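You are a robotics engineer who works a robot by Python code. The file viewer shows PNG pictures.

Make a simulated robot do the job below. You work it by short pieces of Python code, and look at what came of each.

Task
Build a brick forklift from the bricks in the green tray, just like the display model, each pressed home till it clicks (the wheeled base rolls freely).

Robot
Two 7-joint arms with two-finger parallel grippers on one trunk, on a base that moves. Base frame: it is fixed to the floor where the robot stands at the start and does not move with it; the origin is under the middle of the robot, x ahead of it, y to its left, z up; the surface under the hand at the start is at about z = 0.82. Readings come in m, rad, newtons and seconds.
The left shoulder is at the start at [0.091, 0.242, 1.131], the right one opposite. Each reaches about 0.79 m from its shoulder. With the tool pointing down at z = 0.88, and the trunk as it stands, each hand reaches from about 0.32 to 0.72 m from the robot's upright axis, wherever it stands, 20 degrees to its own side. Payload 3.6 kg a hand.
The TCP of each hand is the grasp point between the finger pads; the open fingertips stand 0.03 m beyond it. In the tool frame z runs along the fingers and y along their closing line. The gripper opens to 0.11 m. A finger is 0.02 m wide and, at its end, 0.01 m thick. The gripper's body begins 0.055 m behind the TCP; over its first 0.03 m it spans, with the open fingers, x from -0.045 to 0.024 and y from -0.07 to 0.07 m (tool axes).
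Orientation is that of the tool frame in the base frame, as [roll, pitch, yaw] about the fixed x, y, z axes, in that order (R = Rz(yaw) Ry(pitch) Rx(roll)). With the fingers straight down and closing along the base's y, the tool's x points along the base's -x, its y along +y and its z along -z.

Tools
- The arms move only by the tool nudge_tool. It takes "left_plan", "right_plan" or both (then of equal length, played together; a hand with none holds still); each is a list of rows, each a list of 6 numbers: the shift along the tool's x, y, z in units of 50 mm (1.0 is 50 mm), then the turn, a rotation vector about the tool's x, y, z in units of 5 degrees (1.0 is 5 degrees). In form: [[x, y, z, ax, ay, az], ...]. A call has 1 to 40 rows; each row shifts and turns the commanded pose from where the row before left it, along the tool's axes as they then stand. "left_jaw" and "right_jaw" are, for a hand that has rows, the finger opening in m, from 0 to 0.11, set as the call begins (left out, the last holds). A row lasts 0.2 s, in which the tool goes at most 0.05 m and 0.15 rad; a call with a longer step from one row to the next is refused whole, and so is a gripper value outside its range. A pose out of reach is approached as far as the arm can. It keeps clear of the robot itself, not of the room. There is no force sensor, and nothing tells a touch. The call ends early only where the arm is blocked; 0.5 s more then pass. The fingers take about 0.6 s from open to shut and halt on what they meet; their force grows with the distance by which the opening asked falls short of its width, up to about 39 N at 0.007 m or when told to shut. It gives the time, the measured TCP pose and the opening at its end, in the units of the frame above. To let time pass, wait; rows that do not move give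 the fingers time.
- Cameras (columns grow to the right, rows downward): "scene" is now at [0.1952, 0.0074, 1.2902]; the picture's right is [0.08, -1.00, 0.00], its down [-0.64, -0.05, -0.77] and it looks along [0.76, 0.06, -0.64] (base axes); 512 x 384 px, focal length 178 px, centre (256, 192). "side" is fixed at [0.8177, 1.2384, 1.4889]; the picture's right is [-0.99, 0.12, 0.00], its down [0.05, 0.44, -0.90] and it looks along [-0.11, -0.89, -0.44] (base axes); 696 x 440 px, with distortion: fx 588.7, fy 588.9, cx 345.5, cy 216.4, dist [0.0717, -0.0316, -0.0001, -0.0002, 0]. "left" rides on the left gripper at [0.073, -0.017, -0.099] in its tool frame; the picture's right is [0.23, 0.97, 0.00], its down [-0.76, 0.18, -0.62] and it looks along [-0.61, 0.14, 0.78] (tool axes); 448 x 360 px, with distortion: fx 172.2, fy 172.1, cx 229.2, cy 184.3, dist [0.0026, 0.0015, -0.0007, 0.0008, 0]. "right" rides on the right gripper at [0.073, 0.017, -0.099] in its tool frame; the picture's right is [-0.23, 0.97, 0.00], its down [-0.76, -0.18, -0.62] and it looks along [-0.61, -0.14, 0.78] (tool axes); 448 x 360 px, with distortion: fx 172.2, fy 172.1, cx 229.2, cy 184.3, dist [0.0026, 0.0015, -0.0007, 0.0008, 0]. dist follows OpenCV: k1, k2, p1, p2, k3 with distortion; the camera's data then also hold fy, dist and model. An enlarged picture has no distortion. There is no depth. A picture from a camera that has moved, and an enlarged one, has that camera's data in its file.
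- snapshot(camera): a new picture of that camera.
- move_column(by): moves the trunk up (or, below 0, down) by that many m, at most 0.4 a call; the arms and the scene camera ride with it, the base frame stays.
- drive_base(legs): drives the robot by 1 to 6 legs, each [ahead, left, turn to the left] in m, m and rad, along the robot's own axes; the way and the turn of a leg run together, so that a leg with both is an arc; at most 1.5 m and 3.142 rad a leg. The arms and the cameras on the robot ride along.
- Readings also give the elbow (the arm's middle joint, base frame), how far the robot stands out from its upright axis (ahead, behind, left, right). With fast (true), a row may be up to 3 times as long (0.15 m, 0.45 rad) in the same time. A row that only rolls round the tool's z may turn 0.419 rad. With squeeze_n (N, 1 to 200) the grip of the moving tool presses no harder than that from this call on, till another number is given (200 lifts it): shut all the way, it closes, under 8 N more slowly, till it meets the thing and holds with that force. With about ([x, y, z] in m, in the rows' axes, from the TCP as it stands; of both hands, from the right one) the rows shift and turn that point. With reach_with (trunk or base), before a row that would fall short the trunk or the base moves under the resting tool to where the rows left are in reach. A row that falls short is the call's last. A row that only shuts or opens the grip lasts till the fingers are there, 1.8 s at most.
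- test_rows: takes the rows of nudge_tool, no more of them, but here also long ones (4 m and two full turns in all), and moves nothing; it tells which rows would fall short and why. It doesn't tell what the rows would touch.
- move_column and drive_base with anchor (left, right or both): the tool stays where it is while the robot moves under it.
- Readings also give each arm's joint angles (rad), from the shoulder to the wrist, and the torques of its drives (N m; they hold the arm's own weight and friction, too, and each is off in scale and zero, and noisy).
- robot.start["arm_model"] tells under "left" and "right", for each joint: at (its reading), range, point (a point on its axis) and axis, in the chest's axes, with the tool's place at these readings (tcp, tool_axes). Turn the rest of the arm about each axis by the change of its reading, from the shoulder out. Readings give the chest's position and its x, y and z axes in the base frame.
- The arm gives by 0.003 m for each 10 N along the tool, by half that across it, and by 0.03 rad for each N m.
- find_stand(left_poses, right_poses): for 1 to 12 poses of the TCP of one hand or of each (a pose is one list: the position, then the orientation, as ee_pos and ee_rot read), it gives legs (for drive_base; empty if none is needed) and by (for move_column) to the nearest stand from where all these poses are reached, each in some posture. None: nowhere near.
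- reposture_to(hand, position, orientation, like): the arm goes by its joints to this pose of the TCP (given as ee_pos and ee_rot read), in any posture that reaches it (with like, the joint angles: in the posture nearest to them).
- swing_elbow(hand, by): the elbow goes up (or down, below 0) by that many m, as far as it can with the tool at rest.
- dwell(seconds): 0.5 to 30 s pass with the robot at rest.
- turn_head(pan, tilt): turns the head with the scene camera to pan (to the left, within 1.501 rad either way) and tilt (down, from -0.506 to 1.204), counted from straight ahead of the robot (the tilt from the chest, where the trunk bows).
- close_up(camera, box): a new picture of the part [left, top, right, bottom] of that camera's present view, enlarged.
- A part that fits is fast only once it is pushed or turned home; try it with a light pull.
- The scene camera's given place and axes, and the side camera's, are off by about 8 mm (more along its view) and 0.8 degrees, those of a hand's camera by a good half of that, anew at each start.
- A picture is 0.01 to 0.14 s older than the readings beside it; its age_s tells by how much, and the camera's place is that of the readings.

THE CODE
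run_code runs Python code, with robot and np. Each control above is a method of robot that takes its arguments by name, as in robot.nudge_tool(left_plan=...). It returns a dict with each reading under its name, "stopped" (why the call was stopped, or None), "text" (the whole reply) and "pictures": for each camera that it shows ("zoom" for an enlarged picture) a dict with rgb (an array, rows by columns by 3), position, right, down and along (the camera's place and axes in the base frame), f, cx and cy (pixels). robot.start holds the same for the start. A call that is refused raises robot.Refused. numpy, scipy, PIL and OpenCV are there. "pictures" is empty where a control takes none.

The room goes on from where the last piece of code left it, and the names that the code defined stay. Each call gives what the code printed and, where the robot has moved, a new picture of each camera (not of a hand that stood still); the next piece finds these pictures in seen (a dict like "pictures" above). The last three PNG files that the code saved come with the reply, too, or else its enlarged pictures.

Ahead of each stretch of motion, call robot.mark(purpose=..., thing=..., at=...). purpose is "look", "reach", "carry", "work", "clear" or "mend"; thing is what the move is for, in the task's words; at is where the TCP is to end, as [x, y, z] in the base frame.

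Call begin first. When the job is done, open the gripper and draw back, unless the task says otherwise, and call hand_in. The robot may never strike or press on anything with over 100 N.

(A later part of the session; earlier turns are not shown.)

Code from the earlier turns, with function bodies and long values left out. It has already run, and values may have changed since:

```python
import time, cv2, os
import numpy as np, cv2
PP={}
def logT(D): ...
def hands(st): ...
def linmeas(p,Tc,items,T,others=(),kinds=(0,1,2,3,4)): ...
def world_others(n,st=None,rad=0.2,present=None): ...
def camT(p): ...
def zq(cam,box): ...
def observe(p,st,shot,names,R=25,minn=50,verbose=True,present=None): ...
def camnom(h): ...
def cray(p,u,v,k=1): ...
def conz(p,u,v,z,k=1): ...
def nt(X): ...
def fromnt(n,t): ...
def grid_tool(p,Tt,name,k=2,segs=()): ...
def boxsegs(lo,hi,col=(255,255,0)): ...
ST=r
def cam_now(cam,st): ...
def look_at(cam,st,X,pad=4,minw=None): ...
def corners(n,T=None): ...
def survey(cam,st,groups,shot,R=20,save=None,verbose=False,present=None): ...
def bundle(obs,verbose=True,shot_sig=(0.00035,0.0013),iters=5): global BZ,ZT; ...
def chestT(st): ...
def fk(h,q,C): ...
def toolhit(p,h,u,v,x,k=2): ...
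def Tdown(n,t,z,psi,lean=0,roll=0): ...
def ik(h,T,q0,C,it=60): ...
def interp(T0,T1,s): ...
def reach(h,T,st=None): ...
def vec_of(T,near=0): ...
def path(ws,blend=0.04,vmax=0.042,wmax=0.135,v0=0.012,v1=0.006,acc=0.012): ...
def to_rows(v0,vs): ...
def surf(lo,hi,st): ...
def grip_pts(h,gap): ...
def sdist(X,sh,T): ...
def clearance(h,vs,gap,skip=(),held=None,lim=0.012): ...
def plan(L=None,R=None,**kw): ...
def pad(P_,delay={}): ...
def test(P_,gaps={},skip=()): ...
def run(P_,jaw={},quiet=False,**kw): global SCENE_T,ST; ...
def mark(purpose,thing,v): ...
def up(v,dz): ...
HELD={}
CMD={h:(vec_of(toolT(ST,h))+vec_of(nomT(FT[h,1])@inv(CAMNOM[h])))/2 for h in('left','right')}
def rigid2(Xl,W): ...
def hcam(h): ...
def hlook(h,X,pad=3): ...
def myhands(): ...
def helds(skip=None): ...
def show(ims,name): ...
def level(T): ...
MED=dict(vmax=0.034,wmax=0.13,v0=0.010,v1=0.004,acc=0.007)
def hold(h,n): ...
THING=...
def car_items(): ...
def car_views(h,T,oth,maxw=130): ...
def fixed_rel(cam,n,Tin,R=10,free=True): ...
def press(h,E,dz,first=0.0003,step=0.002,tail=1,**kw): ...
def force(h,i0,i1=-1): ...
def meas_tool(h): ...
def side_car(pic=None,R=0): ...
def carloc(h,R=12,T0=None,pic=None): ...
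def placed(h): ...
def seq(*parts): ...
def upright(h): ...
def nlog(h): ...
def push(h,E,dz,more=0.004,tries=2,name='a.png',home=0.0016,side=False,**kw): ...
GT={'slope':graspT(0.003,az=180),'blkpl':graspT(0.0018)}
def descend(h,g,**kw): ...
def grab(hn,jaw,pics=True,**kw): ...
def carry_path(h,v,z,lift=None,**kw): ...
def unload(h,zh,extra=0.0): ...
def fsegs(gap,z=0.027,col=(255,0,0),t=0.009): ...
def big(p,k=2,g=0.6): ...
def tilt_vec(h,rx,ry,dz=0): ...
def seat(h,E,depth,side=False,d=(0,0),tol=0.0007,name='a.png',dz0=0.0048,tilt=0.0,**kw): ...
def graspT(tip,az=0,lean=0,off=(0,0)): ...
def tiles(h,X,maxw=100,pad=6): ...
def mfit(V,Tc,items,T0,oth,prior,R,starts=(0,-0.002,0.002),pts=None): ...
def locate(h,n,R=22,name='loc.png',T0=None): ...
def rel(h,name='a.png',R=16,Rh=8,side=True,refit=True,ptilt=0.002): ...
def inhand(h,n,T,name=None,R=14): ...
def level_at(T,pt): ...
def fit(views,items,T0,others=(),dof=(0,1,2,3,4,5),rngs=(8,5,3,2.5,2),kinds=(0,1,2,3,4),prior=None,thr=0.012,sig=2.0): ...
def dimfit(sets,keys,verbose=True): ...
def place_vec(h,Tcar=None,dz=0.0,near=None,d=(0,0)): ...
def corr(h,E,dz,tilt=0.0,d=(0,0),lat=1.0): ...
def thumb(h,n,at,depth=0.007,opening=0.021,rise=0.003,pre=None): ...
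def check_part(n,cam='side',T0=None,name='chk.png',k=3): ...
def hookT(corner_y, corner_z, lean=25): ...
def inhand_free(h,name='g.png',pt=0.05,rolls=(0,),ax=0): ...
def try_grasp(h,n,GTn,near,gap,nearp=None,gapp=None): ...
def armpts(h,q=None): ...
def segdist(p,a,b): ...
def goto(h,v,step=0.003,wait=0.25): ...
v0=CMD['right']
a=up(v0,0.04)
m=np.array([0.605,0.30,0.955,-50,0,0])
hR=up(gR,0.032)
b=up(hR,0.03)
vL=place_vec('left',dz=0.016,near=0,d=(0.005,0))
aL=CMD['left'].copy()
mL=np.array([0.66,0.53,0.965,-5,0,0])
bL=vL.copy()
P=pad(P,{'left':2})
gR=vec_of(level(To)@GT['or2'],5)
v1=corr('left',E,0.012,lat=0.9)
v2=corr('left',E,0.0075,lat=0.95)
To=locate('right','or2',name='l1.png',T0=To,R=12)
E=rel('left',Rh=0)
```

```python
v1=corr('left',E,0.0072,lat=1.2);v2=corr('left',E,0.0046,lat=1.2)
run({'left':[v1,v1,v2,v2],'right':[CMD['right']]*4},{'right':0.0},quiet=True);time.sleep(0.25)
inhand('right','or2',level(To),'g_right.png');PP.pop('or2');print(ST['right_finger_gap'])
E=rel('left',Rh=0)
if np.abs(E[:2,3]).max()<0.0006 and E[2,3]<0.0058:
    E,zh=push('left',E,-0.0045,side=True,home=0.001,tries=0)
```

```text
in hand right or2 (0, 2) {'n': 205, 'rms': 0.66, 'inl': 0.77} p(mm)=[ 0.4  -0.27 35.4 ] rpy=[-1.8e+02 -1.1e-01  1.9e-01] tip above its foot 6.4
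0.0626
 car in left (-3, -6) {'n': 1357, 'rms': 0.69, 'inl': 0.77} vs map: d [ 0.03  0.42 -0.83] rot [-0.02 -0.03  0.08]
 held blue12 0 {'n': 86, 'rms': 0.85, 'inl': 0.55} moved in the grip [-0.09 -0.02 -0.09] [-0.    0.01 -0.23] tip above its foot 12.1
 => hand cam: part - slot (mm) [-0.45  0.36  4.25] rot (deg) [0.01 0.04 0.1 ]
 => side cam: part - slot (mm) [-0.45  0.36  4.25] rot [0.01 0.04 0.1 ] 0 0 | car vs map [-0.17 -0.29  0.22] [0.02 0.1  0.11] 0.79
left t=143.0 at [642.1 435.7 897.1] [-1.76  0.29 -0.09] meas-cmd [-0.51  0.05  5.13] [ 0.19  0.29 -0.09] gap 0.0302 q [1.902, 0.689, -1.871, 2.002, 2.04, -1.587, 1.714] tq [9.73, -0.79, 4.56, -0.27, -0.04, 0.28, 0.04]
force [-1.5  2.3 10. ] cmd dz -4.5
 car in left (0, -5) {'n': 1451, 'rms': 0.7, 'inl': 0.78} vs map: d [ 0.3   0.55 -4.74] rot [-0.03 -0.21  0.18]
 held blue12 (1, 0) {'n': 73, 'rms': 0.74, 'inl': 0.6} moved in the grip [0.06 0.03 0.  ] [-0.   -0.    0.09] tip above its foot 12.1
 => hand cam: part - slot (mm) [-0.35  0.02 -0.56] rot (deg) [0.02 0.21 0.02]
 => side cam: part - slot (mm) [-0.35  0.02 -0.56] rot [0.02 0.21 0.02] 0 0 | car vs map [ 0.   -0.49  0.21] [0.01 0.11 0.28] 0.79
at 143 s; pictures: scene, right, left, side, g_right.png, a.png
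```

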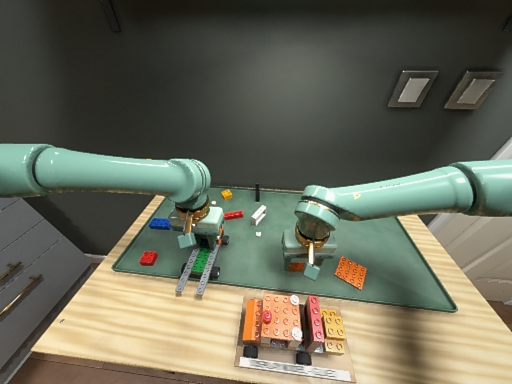

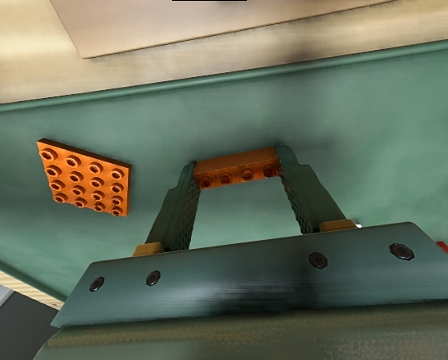

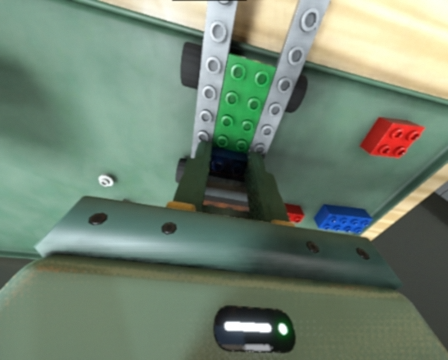

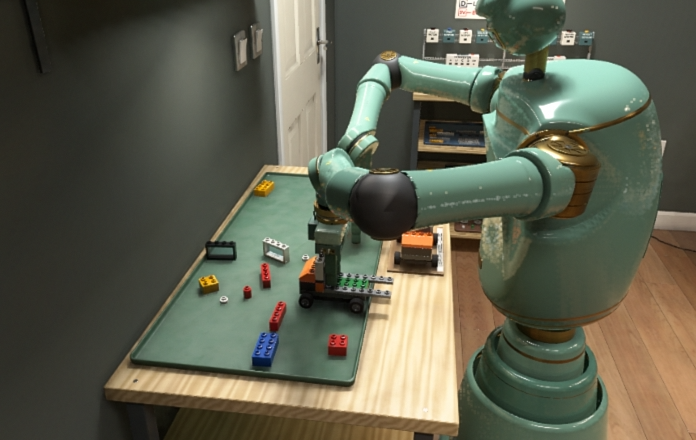

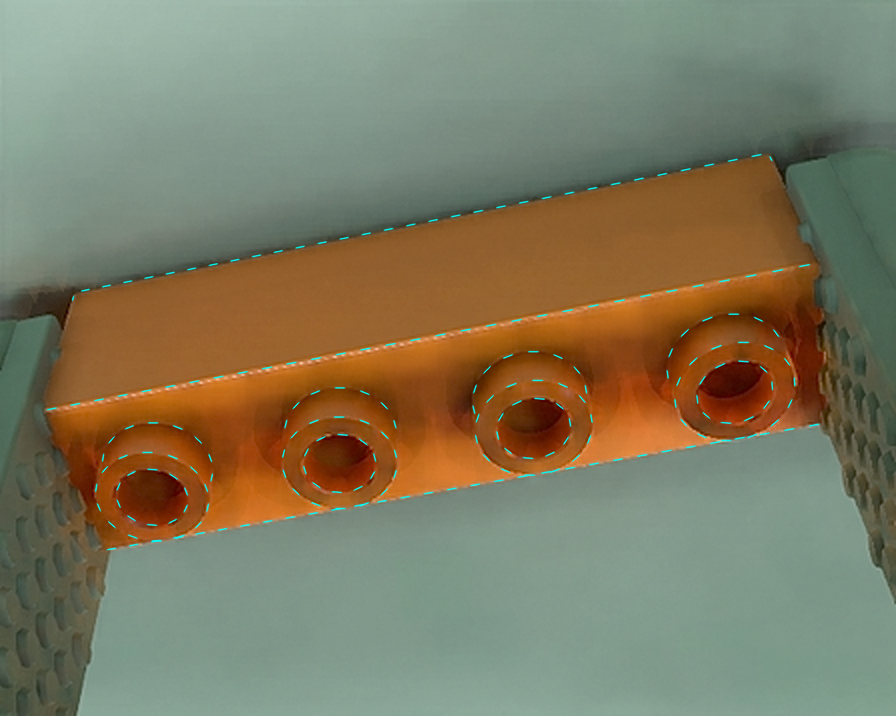

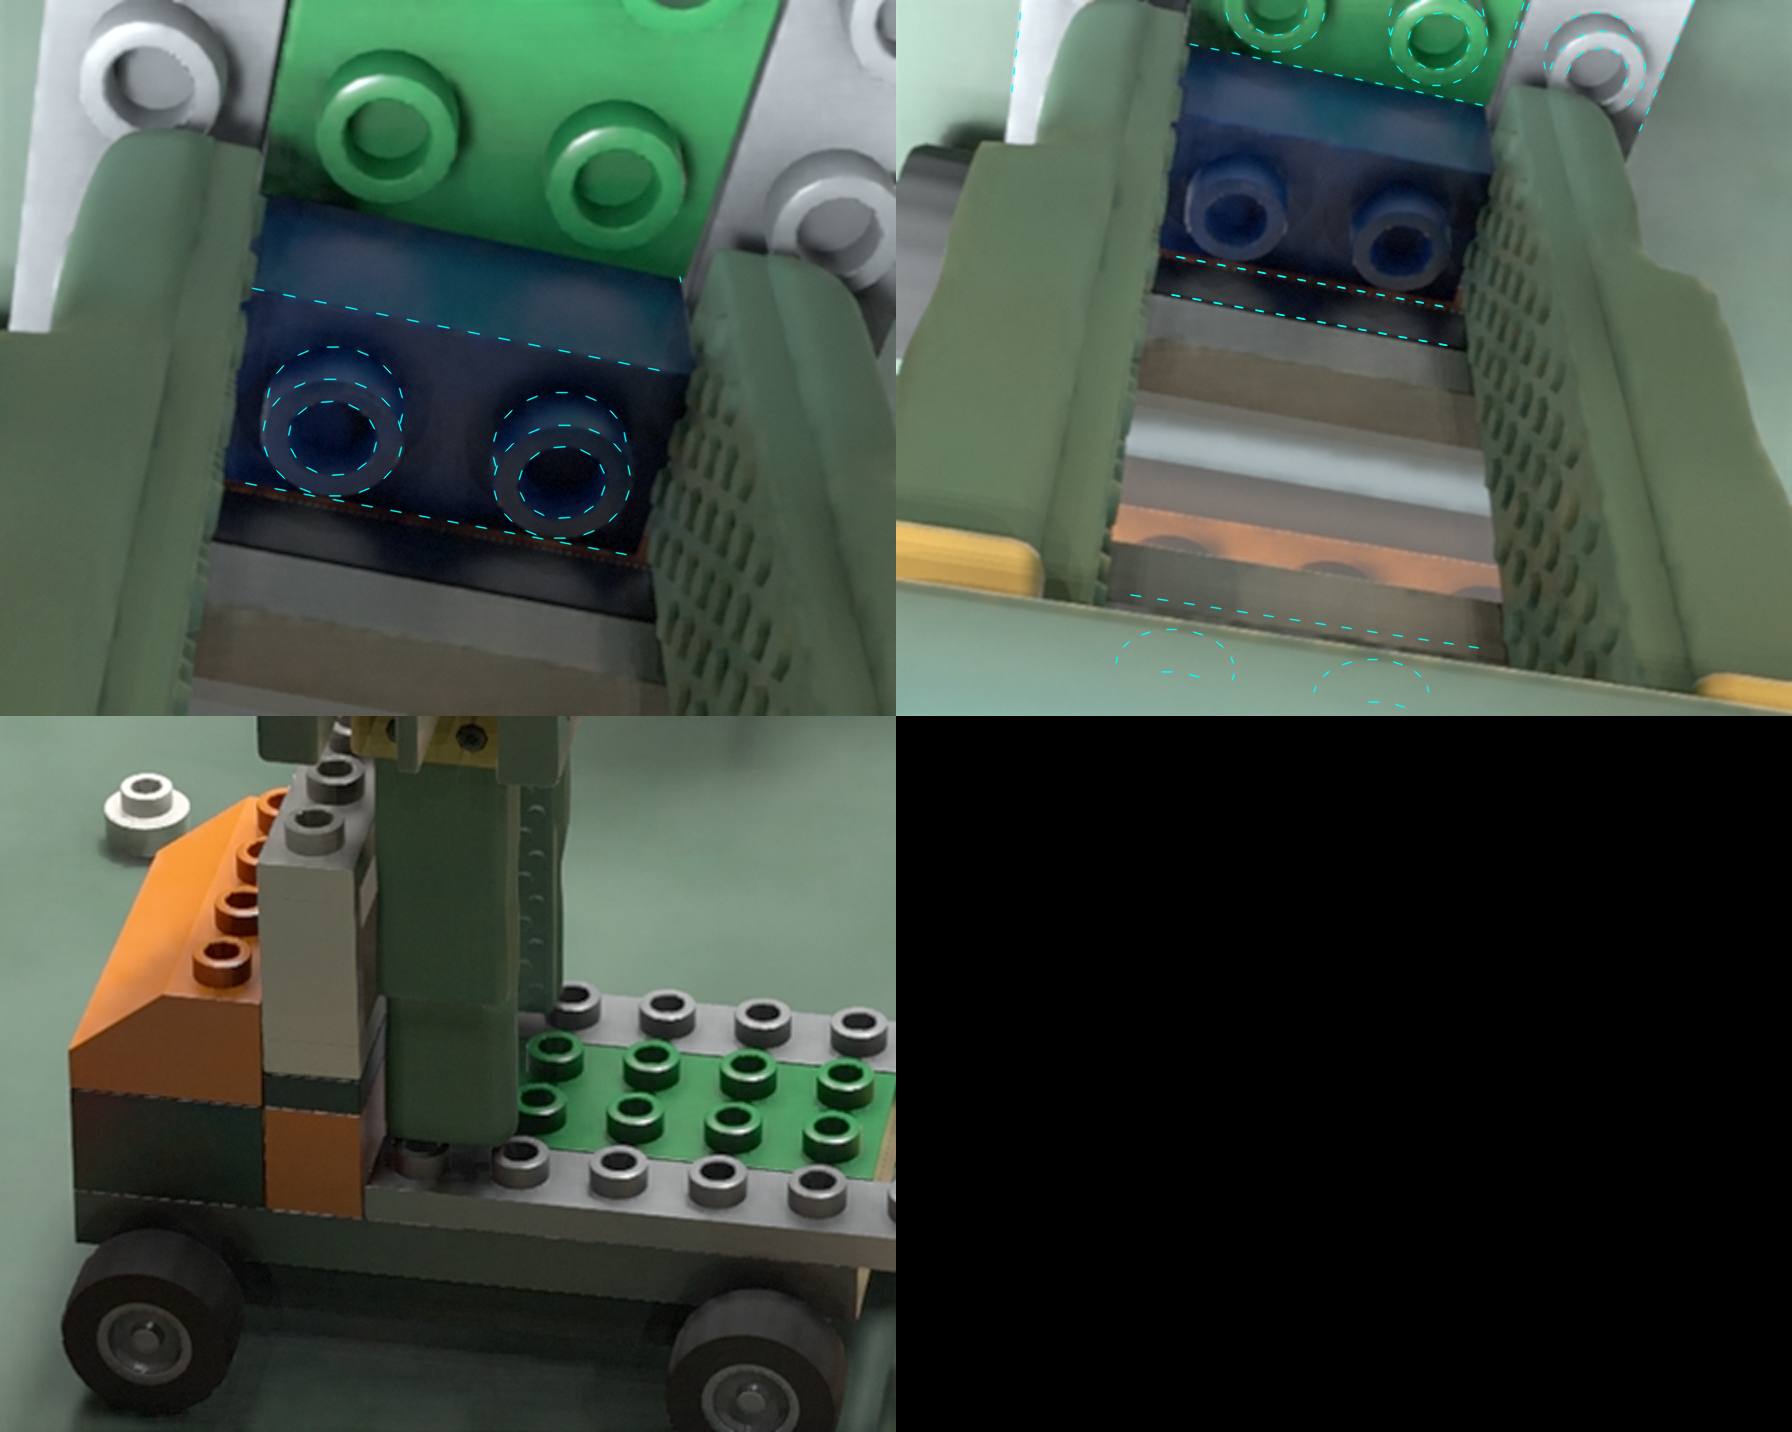

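```python
unload('left',zh,0.0005);placed('left');upright('right')
v0=CMD['left'].copy()
a=up(v0,0.068);a[0]-=0.006;w=np.array([0.72,0.67,0.95,-1,0,0]);m=np.array([0.64,0.54,0.968,-2,0,0])
PL=path([v0,up(v0,0.003),a,m,w],**MED,blend=0.025)
vR=place_vec('right',dz=0.010,near=0);print(vR)
aR=CMD['right'].copy();aR[2]=0.945;bR=vR.copy();bR[2]=0.945
PR=path([CMD['right'],aR,bR,vR],**MED,blend=0.025)
P=pad({'left':[v0]+PL,'right':PR},{'right':2})
ok=test(P,{'left':0.04})
for h in P: print(h,clearance(h,P[h],{'right':0.0626,'left':0.04}[h],held=HELD.get(h),lim=0.02))
print([round(float(np.linalg.norm((a_-b_)[:2])),2) for a_,b_ in zip(P['left'],P['right'])])
```

```text
[ 0.61553907  0.43775078  0.90804052 -1.95756305 -0.         -0.        ]
rows 16 every row is in reach
 clear left {'base': (1.2, 'finger', 0.0)}
 clear right {'tray': (7.1, 'finger', 0.0), 'base': (6.6, 'held', 15.0)}
left {'base': (1.2, 'finger', 0.0)}
right {'tray': (7.1, 'finger', 0.0), 'model': (19.9, 'camera', 0.0), 'base': (6.6, 'held', 15.0)}
[0.25, 0.25, 0.25, 0.26, 0.28, 0.3, 0.3, 0.3, 0.29, 0.29, 0.28, 0.27, 0.26, 0.25, 0.25, 0.25]
at 144 s; pictures: scene, side
```

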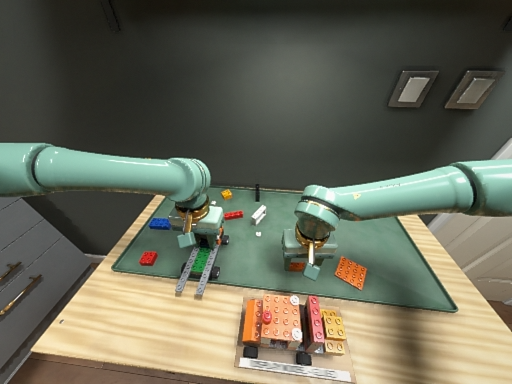

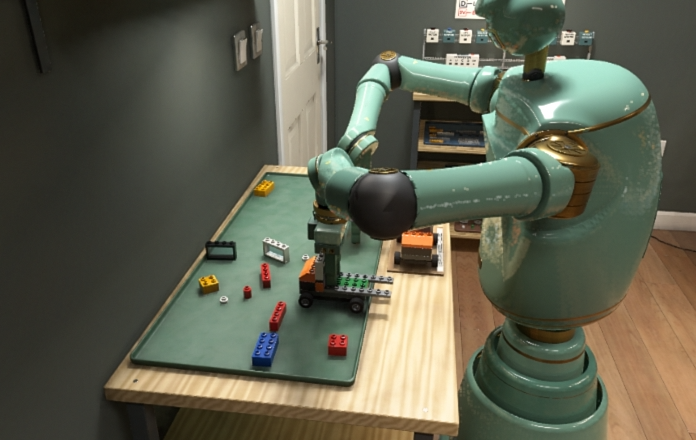

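```python
mark('carry',THING['or2'],place_vec('right',near=0))
run(P,{'left':0.04});time.sleep(0.3)
side_car();check_part('blue12','side')
E=rel('right')
```

```text
left t=147.7 at [719.8 671.6 950.2] [-0.96 -0.11  0.03] meas-cmd [-0.15  1.6   0.2 ] [ 0.04 -0.11  0.03] gap 0.0404 q [1.958, 1.056, -1.796, 1.555, 2.238, -1.827, 1.025] tq [13.49, -1.38, 6.43, -0.55, -0.08, -0.01, 0.09]
right t=147.7 at [616.5 436.6 906.7] [-1.82 -0.11  0.15] meas-cmd [ 1.   -1.17 -1.34] [ 0.14 -0.11  0.15] gap 0.0626 q [1.909, -0.311, -1.845, 1.23, -1.803, 1.58, -2.061] tq [14.25, 2.67, 5.33, -1.9, 0.0, -0.06, -0.07]
 car by side cam: moved [-0.03 -0.14] 0.11 {'n': 1586, 'rms': 0.71, 'inl': 0.73} at [0.639 0.437 0.856]
 blue12 in side cam: proud by -0.18 mm, tilt [-0.13  0.2 ] {'n': 97, 'rms': 0.55, 'inl': 0.78}
 car in right (-3, 4) {'n': 1328, 'rms': 0.79, 'inl': 0.65} vs map: d [ 3.17 -0.59  2.03] rot [-0.44  0.21  0.05]
 held or2 (0, 1) {'n': 210, 'rms': 0.66, 'inl': 0.74} moved in the grip [-0.15  0.   -0.09] [-0.    0.    0.05] tip above its foot 6.5
 => hand cam: part - slot (mm) [-3.34  0.56  7.96] rot (deg) [ 0.44 -0.21 -0.11]
 => side cam: part - slot (mm) [-2.99  0.56  8.39] rot [ 0.44 -0.21 -0.12] 0.97 31 | car vs map [ 0.07 -0.55  0.37] [0.02 0.06 0.08] 0.75
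at 148 s; pictures: scene, right, left, side, chk.png, a.png
```

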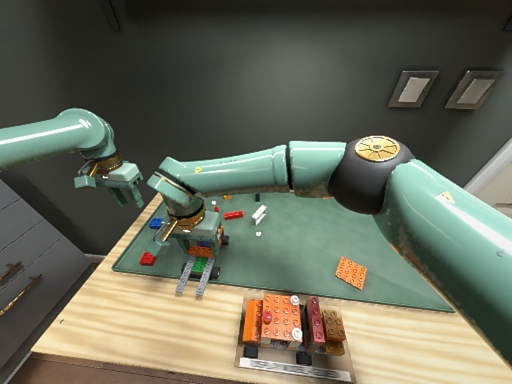

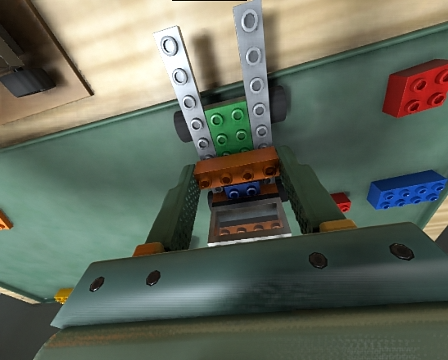

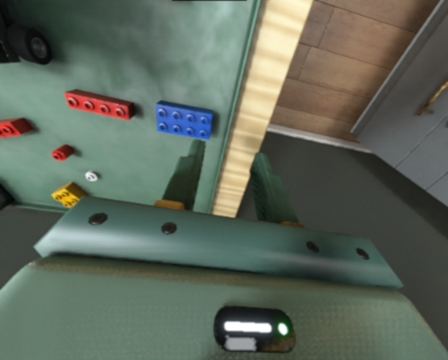

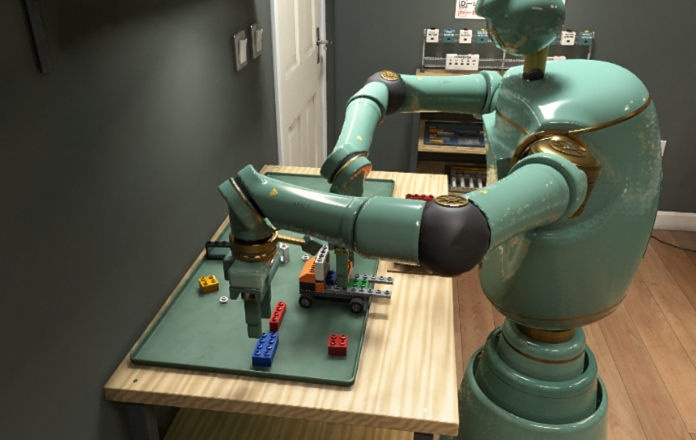

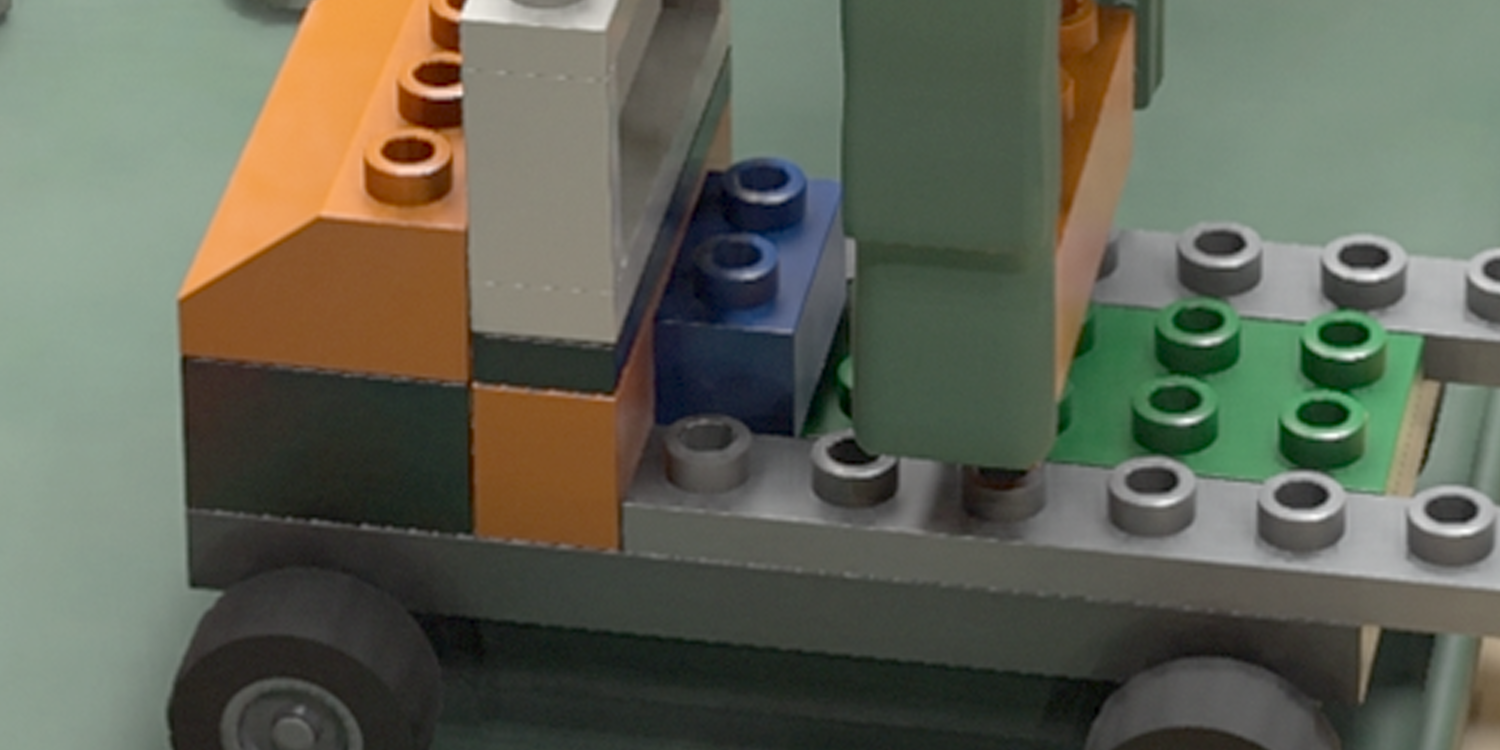

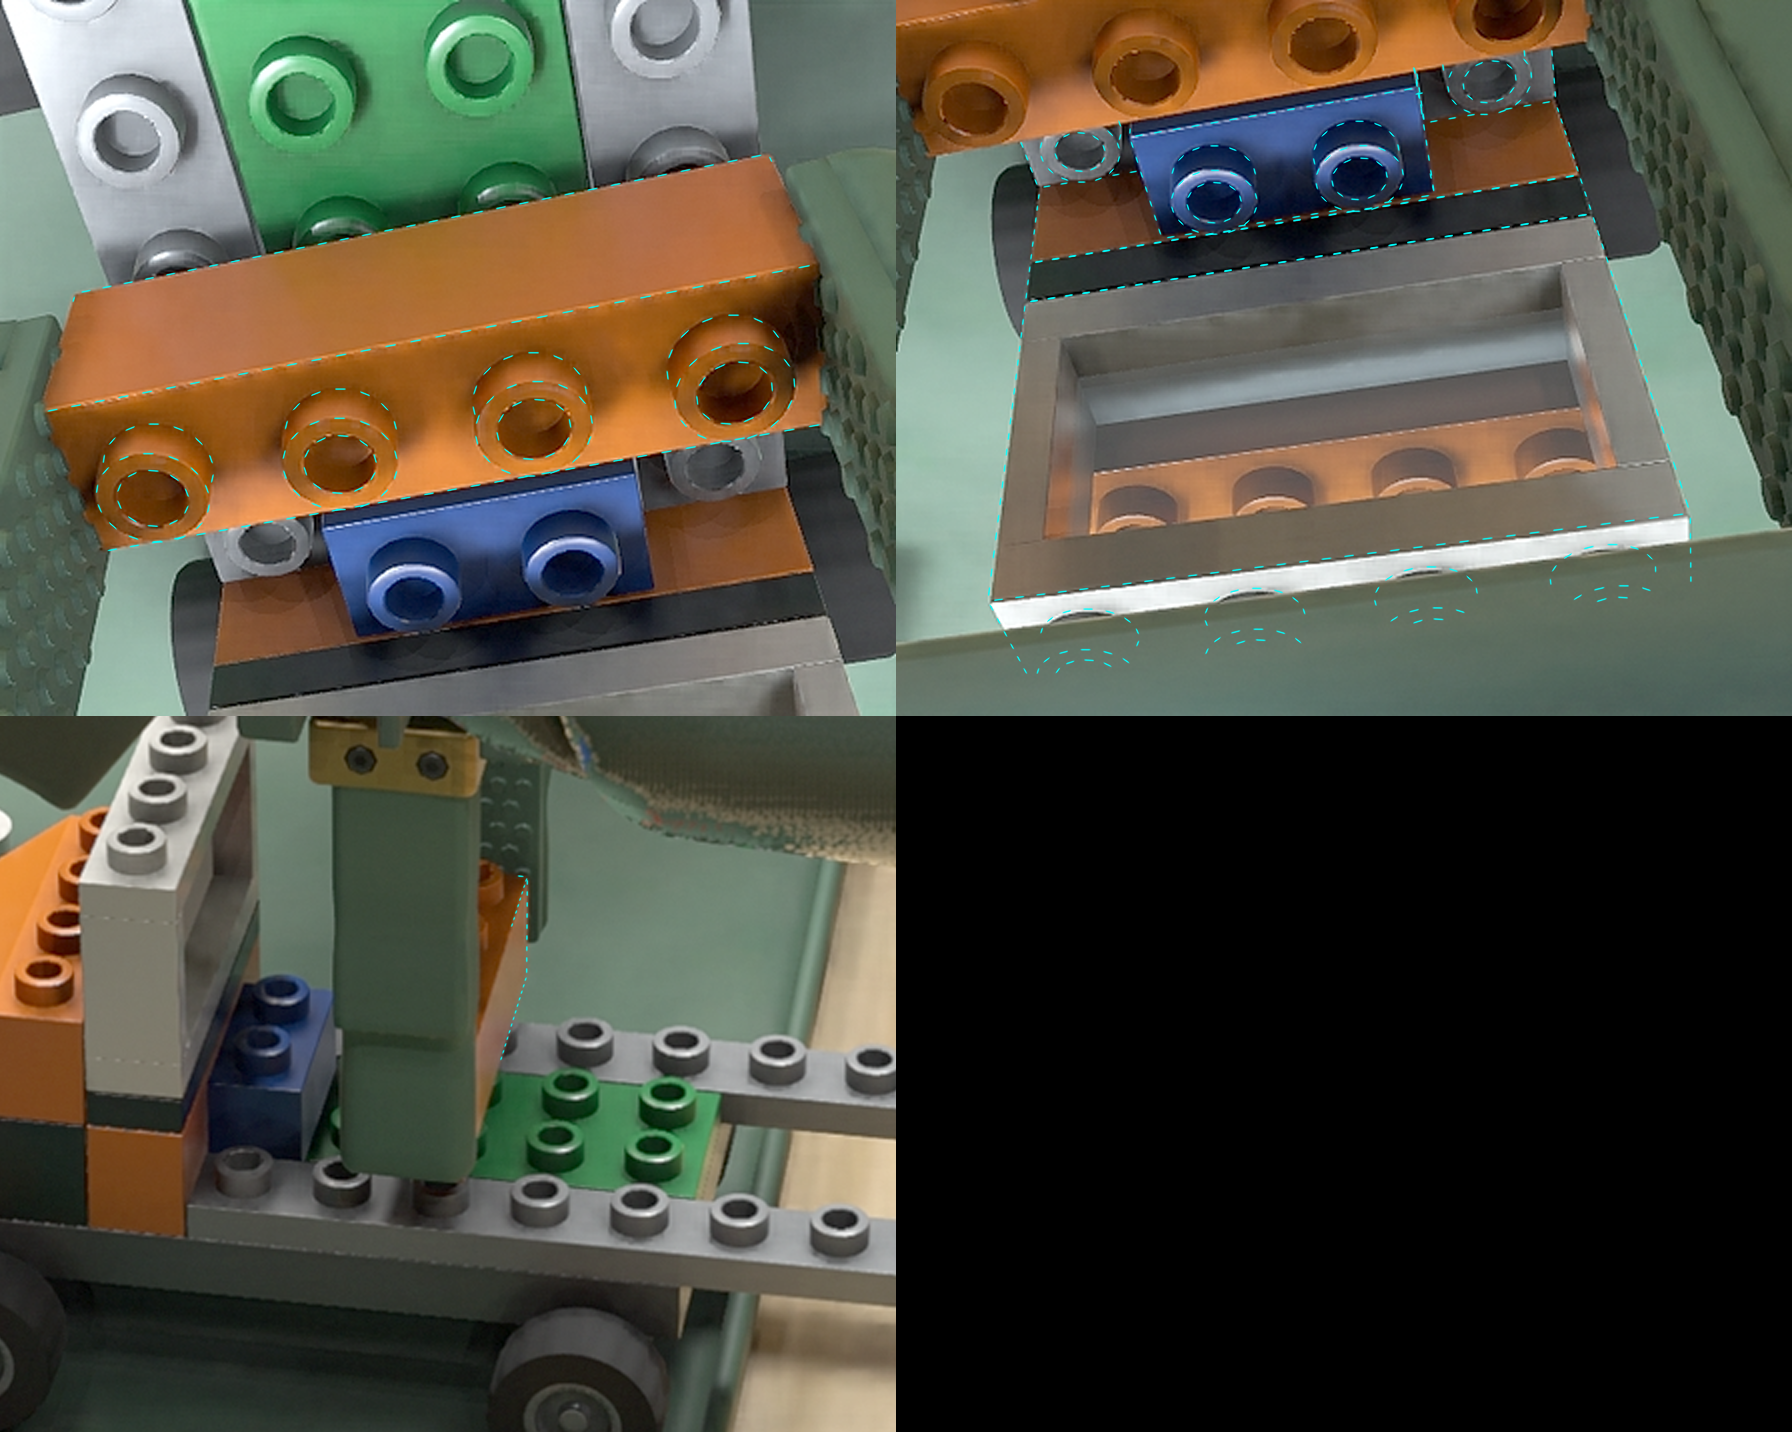

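```python
E,zh=seat('right',E,-0.0065,side=True,home=0.0005,tries=0,tilt=(0.7,0.0))
```

```text
car in right (-1, 9) {'n': 1272, 'rms': 0.81, 'inl': 0.67} vs map: d [ 3.06 -0.05  1.2 ] rot [-0.04  0.21  0.08]
 held or2 0 {'n': 205, 'rms': 0.6, 'inl': 0.76} moved in the grip [-0.03  0.   -0.05] [-0. -0.  0.] tip above its foot 6.5
 => hand cam: part - slot (mm) [-0.25 -0.39  5.59] rot (deg) [-0.26 -0.21 -0.03]
 => side cam: part - slot (mm) [ 0.1  -0.38  6.01] rot [-0.26 -0.21 -0.03] 0.97 39 | car vs map [ 0.07 -0.52  0.35] [0.03 0.07 0.09] 0.75
right t=149.9 at [613.5 437.7 898.4] [-1.88  0.06 -0.26] meas-cmd [ 1.12 -0.24  5.61] [-0.04  0.06  0.04] gap 0.0626 q [1.871, -0.307, -1.834, 1.237, -1.845, 1.578, -2.046] tq [8.44, 1.65, 1.02, 0.15, -0.09, -0.05, -0.08]
force [ 3.1  5.5 12.1] cmd dz -6.5
 car in right (-3, 2) {'n': 1293, 'rms': 0.79, 'inl': 0.69} vs map: d [ 3.47 -0.19 -4.72] rot [-0.12  0.1   0.03]
 held or2 (0, 0) {'n': 211, 'rms': 0.62, 'inl': 0.76} moved in the grip [-0.06  0.   -0.06] [0.   0.01 0.01] tip above its foot 6.6
 => hand cam: part - slot (mm) [-0.5   0.04 -0.69] rot (deg) [-0.19 -0.09  0.04]
 => side cam: part - slot (mm) [-0.29  0.04 -0.67] rot [-0.19 -0.09  0.04] 0.83 12 | car vs map [ 1.18 -0.56  0.27] [ 0.02  0.11 -0.03] 0.76
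at 150 s; pictures: scene, right, side, a.png
```

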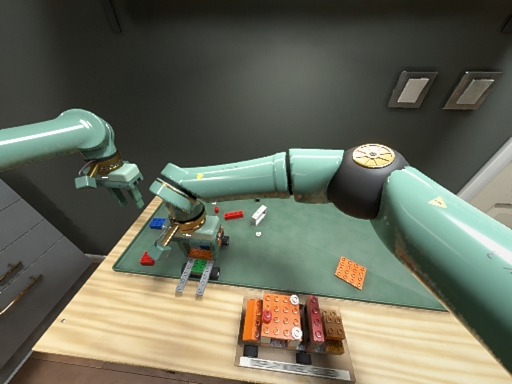

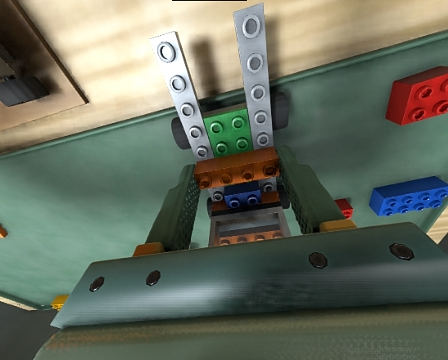

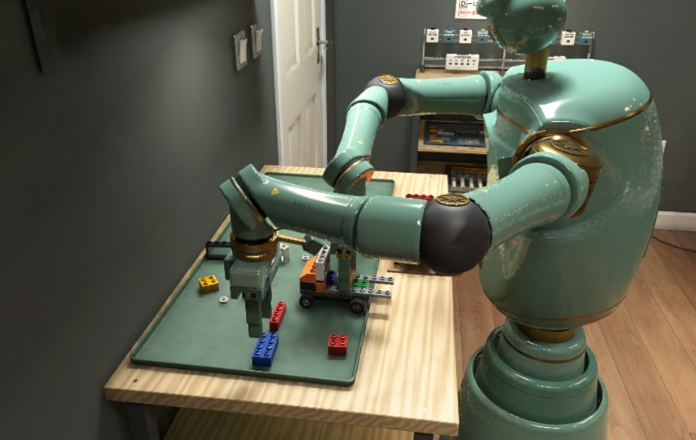

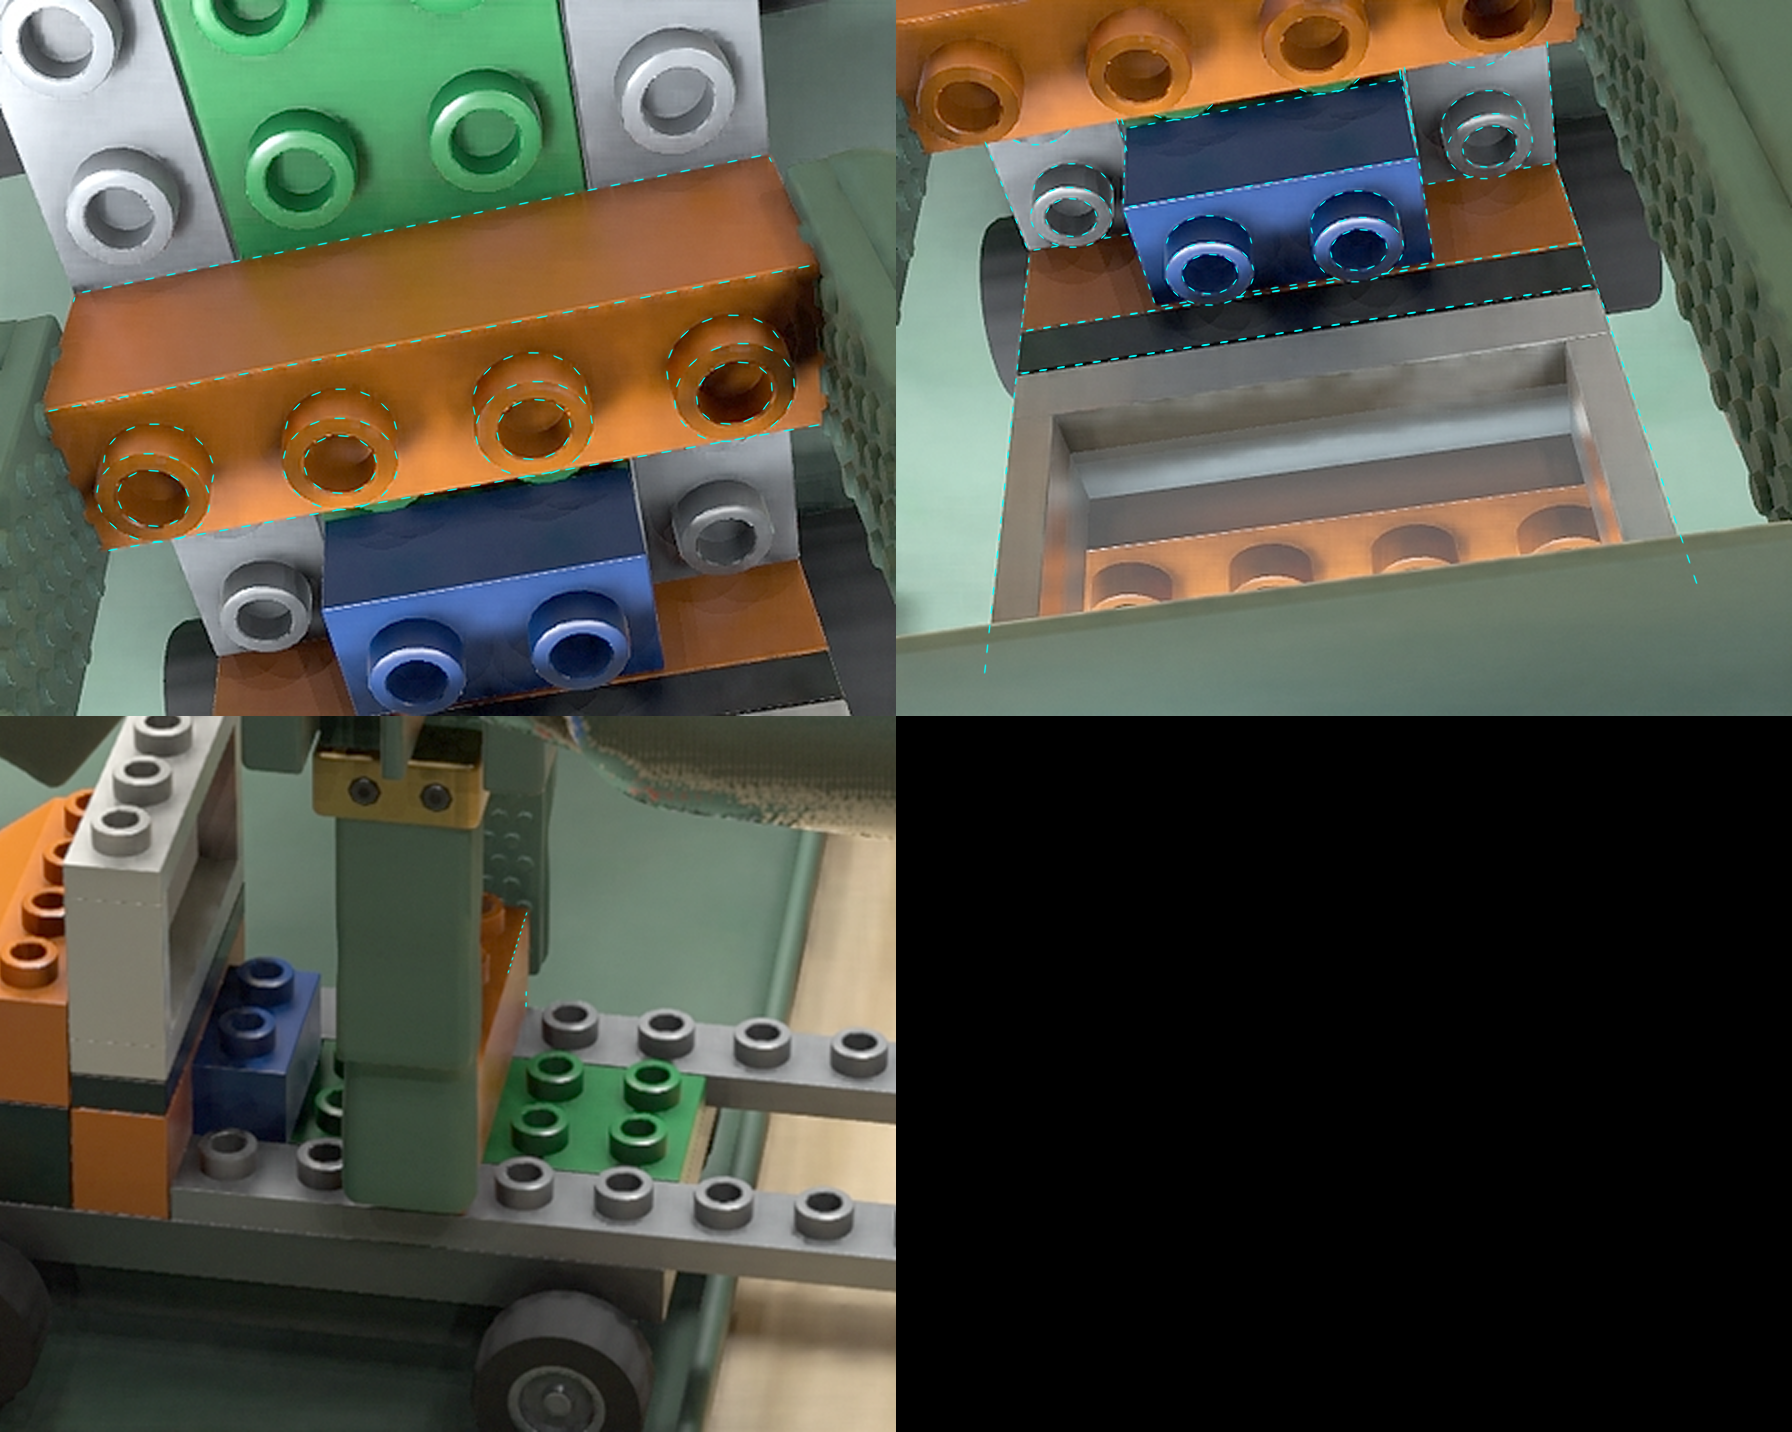

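```python
unload('right',zh,0.0005);placed('right');side_car()
PP['red1'],PP['red2']=PP['red2'],PP['red1']
GT['roof']=graspT(0.0022,0,0);gR,pR=try_grasp('right','roof',GT['roof'],-30,0.078,0,0.0625)
GT['red1']=graspT(0.006,0,0);gL,pL=try_grasp('left','red1',GT['red1'],0,0.076,0,0.0625)
v0=CMD['right'].copy();a=up(v0,0.05);m=np.array([0.625,0.25,0.95,-12,0,0]);hR=up(gR,0.032);b=up(hR,0.04)
hL=up(gL,0.032)
P={'right':[v0]+path([v0,up(v0,0.003),a,m,b,hR],**MED,blend=0.03),'left':path([CMD['left'],np.r_[hL[:2],0.945,hL[3:]],hL],**MED,blend=0.025)}
P=pad(P,{'left':7});ok=test(P,{'right':0.078,'left':0.076})
for h in P: print(h,clearance(h,P[h],{'right':0.078,'left':0.076}[h],held=HELD.get(h),lim=0.02))
print([round(float(np.linalg.norm((a_-b_)[:2])),2) for a_,b_ in zip(P['left'],P['right'])])
```

```text
car by side cam: moved [ 0.94 -0.11] -0.12 {'n': 1527, 'rms': 0.67, 'inl': 0.75} at [0.638 0.437 0.856]
roof grasp [  0.6292   0.0514   0.8554 -29.749   -0.      -0.    ] err 0.000 q=[ 1.95  0.88 -2.09  2.09 -2.06  1.4  -1.8 ] elbow z 1.16 {'tray': (2.2, 'finger', 0.0), 'roof': (7.3, 'finger', 0.0)}
   place [ 0.6382  0.4369  0.9514 -2.1565 -0.     -0.    ] err 0.000 q=[ 1.97 -0.31 -1.79  1.14 -1.78  1.68 -2.19] elbow z 1.18 {'base': (7.1, 'finger', 0.0)}
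red1 grasp [ 0.7323  0.5252  0.8592 -0.7323 -0.     -0.    ] err 0.000 q=[ 1.77  0.75 -1.83  1.59  2.03 -1.56  1.27] elbow z 1.12 {'tray': (6.0, 'finger', 0.0), 'red1': (6.3, 'finger', 0.0), 'blue24': (15.8, 'finger', 0.0), 'base': (18.9, 'finger', 0.0)}
   place [ 0.5822  0.439   0.8976 -2.1565 -0.     -0.    ] err 0.000 q=[ 1.92  0.76 -1.89  2.23  1.99 -1.59  1.88] elbow z 1.16 {'base': (3.3, 'finger', 0.0)}
rows 18 every row is in reach
 clear right {'base': (7.0, 'finger', 0.0)}
 clear left {}
right {'base': (7.0, 'finger', 0.0)}
left {'red1': (17.4, 'finger', 15.0)}
[0.26, 0.26, 0.26, 0.27, 0.3, 0.33, 0.36, 0.38, 0.4, 0.4, 0.41, 0.41, 0.42, 0.45, 0.47, 0.48, 0.48, 0.48]
at 151 s; pictures: scene, side, 617_zoom.png
```

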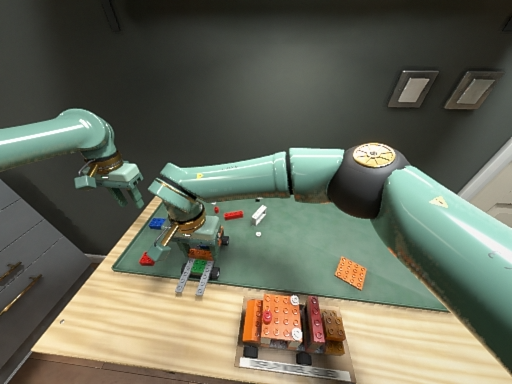

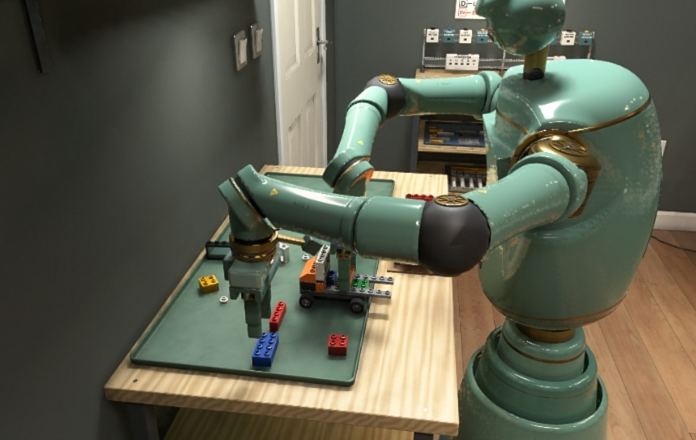

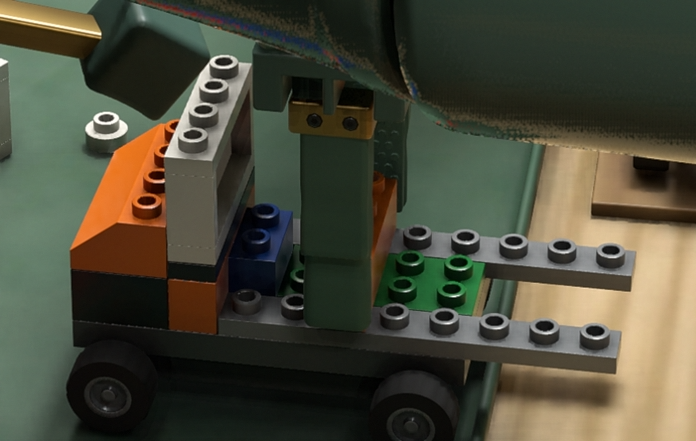

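```python
mark('reach',THING['red1'],gL)
run(P,{'right':0.078,'left':0.076});time.sleep(0.3)
side_car();check_part('or2','side')
Tr=locate('right','roof',name='l1.png');Tb=locate('left','red1',name='l2.png')
```

```text
right t=155.1 at [629.7  49.8 886.9] [-29.67   0.06  -0.26] meas-cmd [ 0.52 -1.62 -0.48] [ 0.08  0.06 -0.26] gap 0.0784 q [1.979, 0.906, -2.025, 2.11, -2.039, 1.491, -1.854] tq [11.87, 0.04, 5.22, -0.03, 0.0, -0.07, -0.06]
left t=155.1 at [731.7 526.1 893.3] [-0.96 -0.11  0.03] meas-cmd [-0.59  0.92  2.12] [-0.23 -0.11  0.03] gap 0.0762 q [1.827, 0.759, -1.817, 1.611, 2.096, -1.632, 1.293] tq [15.28, -0.39, 6.44, -0.59, -0.08, -0.02, 0.1]
 car by side cam: moved [-0.3  -0.14] 0.08 {'n': 2107, 'rms': 0.69, 'inl': 0.77} at [0.638 0.437 0.856]
 or2 in side cam: proud by 0.02 mm, tilt [-0.11  0.16] {'n': 259, 'rms': 0.4, 'inl': 0.92}
right roof shift (-7, -6) {'n': 657, 'rms': 0.55, 'inl': 0.85} d(n,t,z) [-2.59  0.23  1.1 ] rot [ 0.01  0.   -0.03] | finger tip in its frame [-2.36 -1.09 33.1 ]
left red1 shift (-7, -10) {'n': 241, 'rms': 0.46, 'inl': 0.85} d(n,t,z) [-0.64 -1.25 -1.62] rot [-0.01  0.01  0.3 ] | finger tip in its frame [-0.64 -1.26 39.62]
at 155 s; pictures: scene, right, left, side, chk.png, l1.png, l2.png
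```

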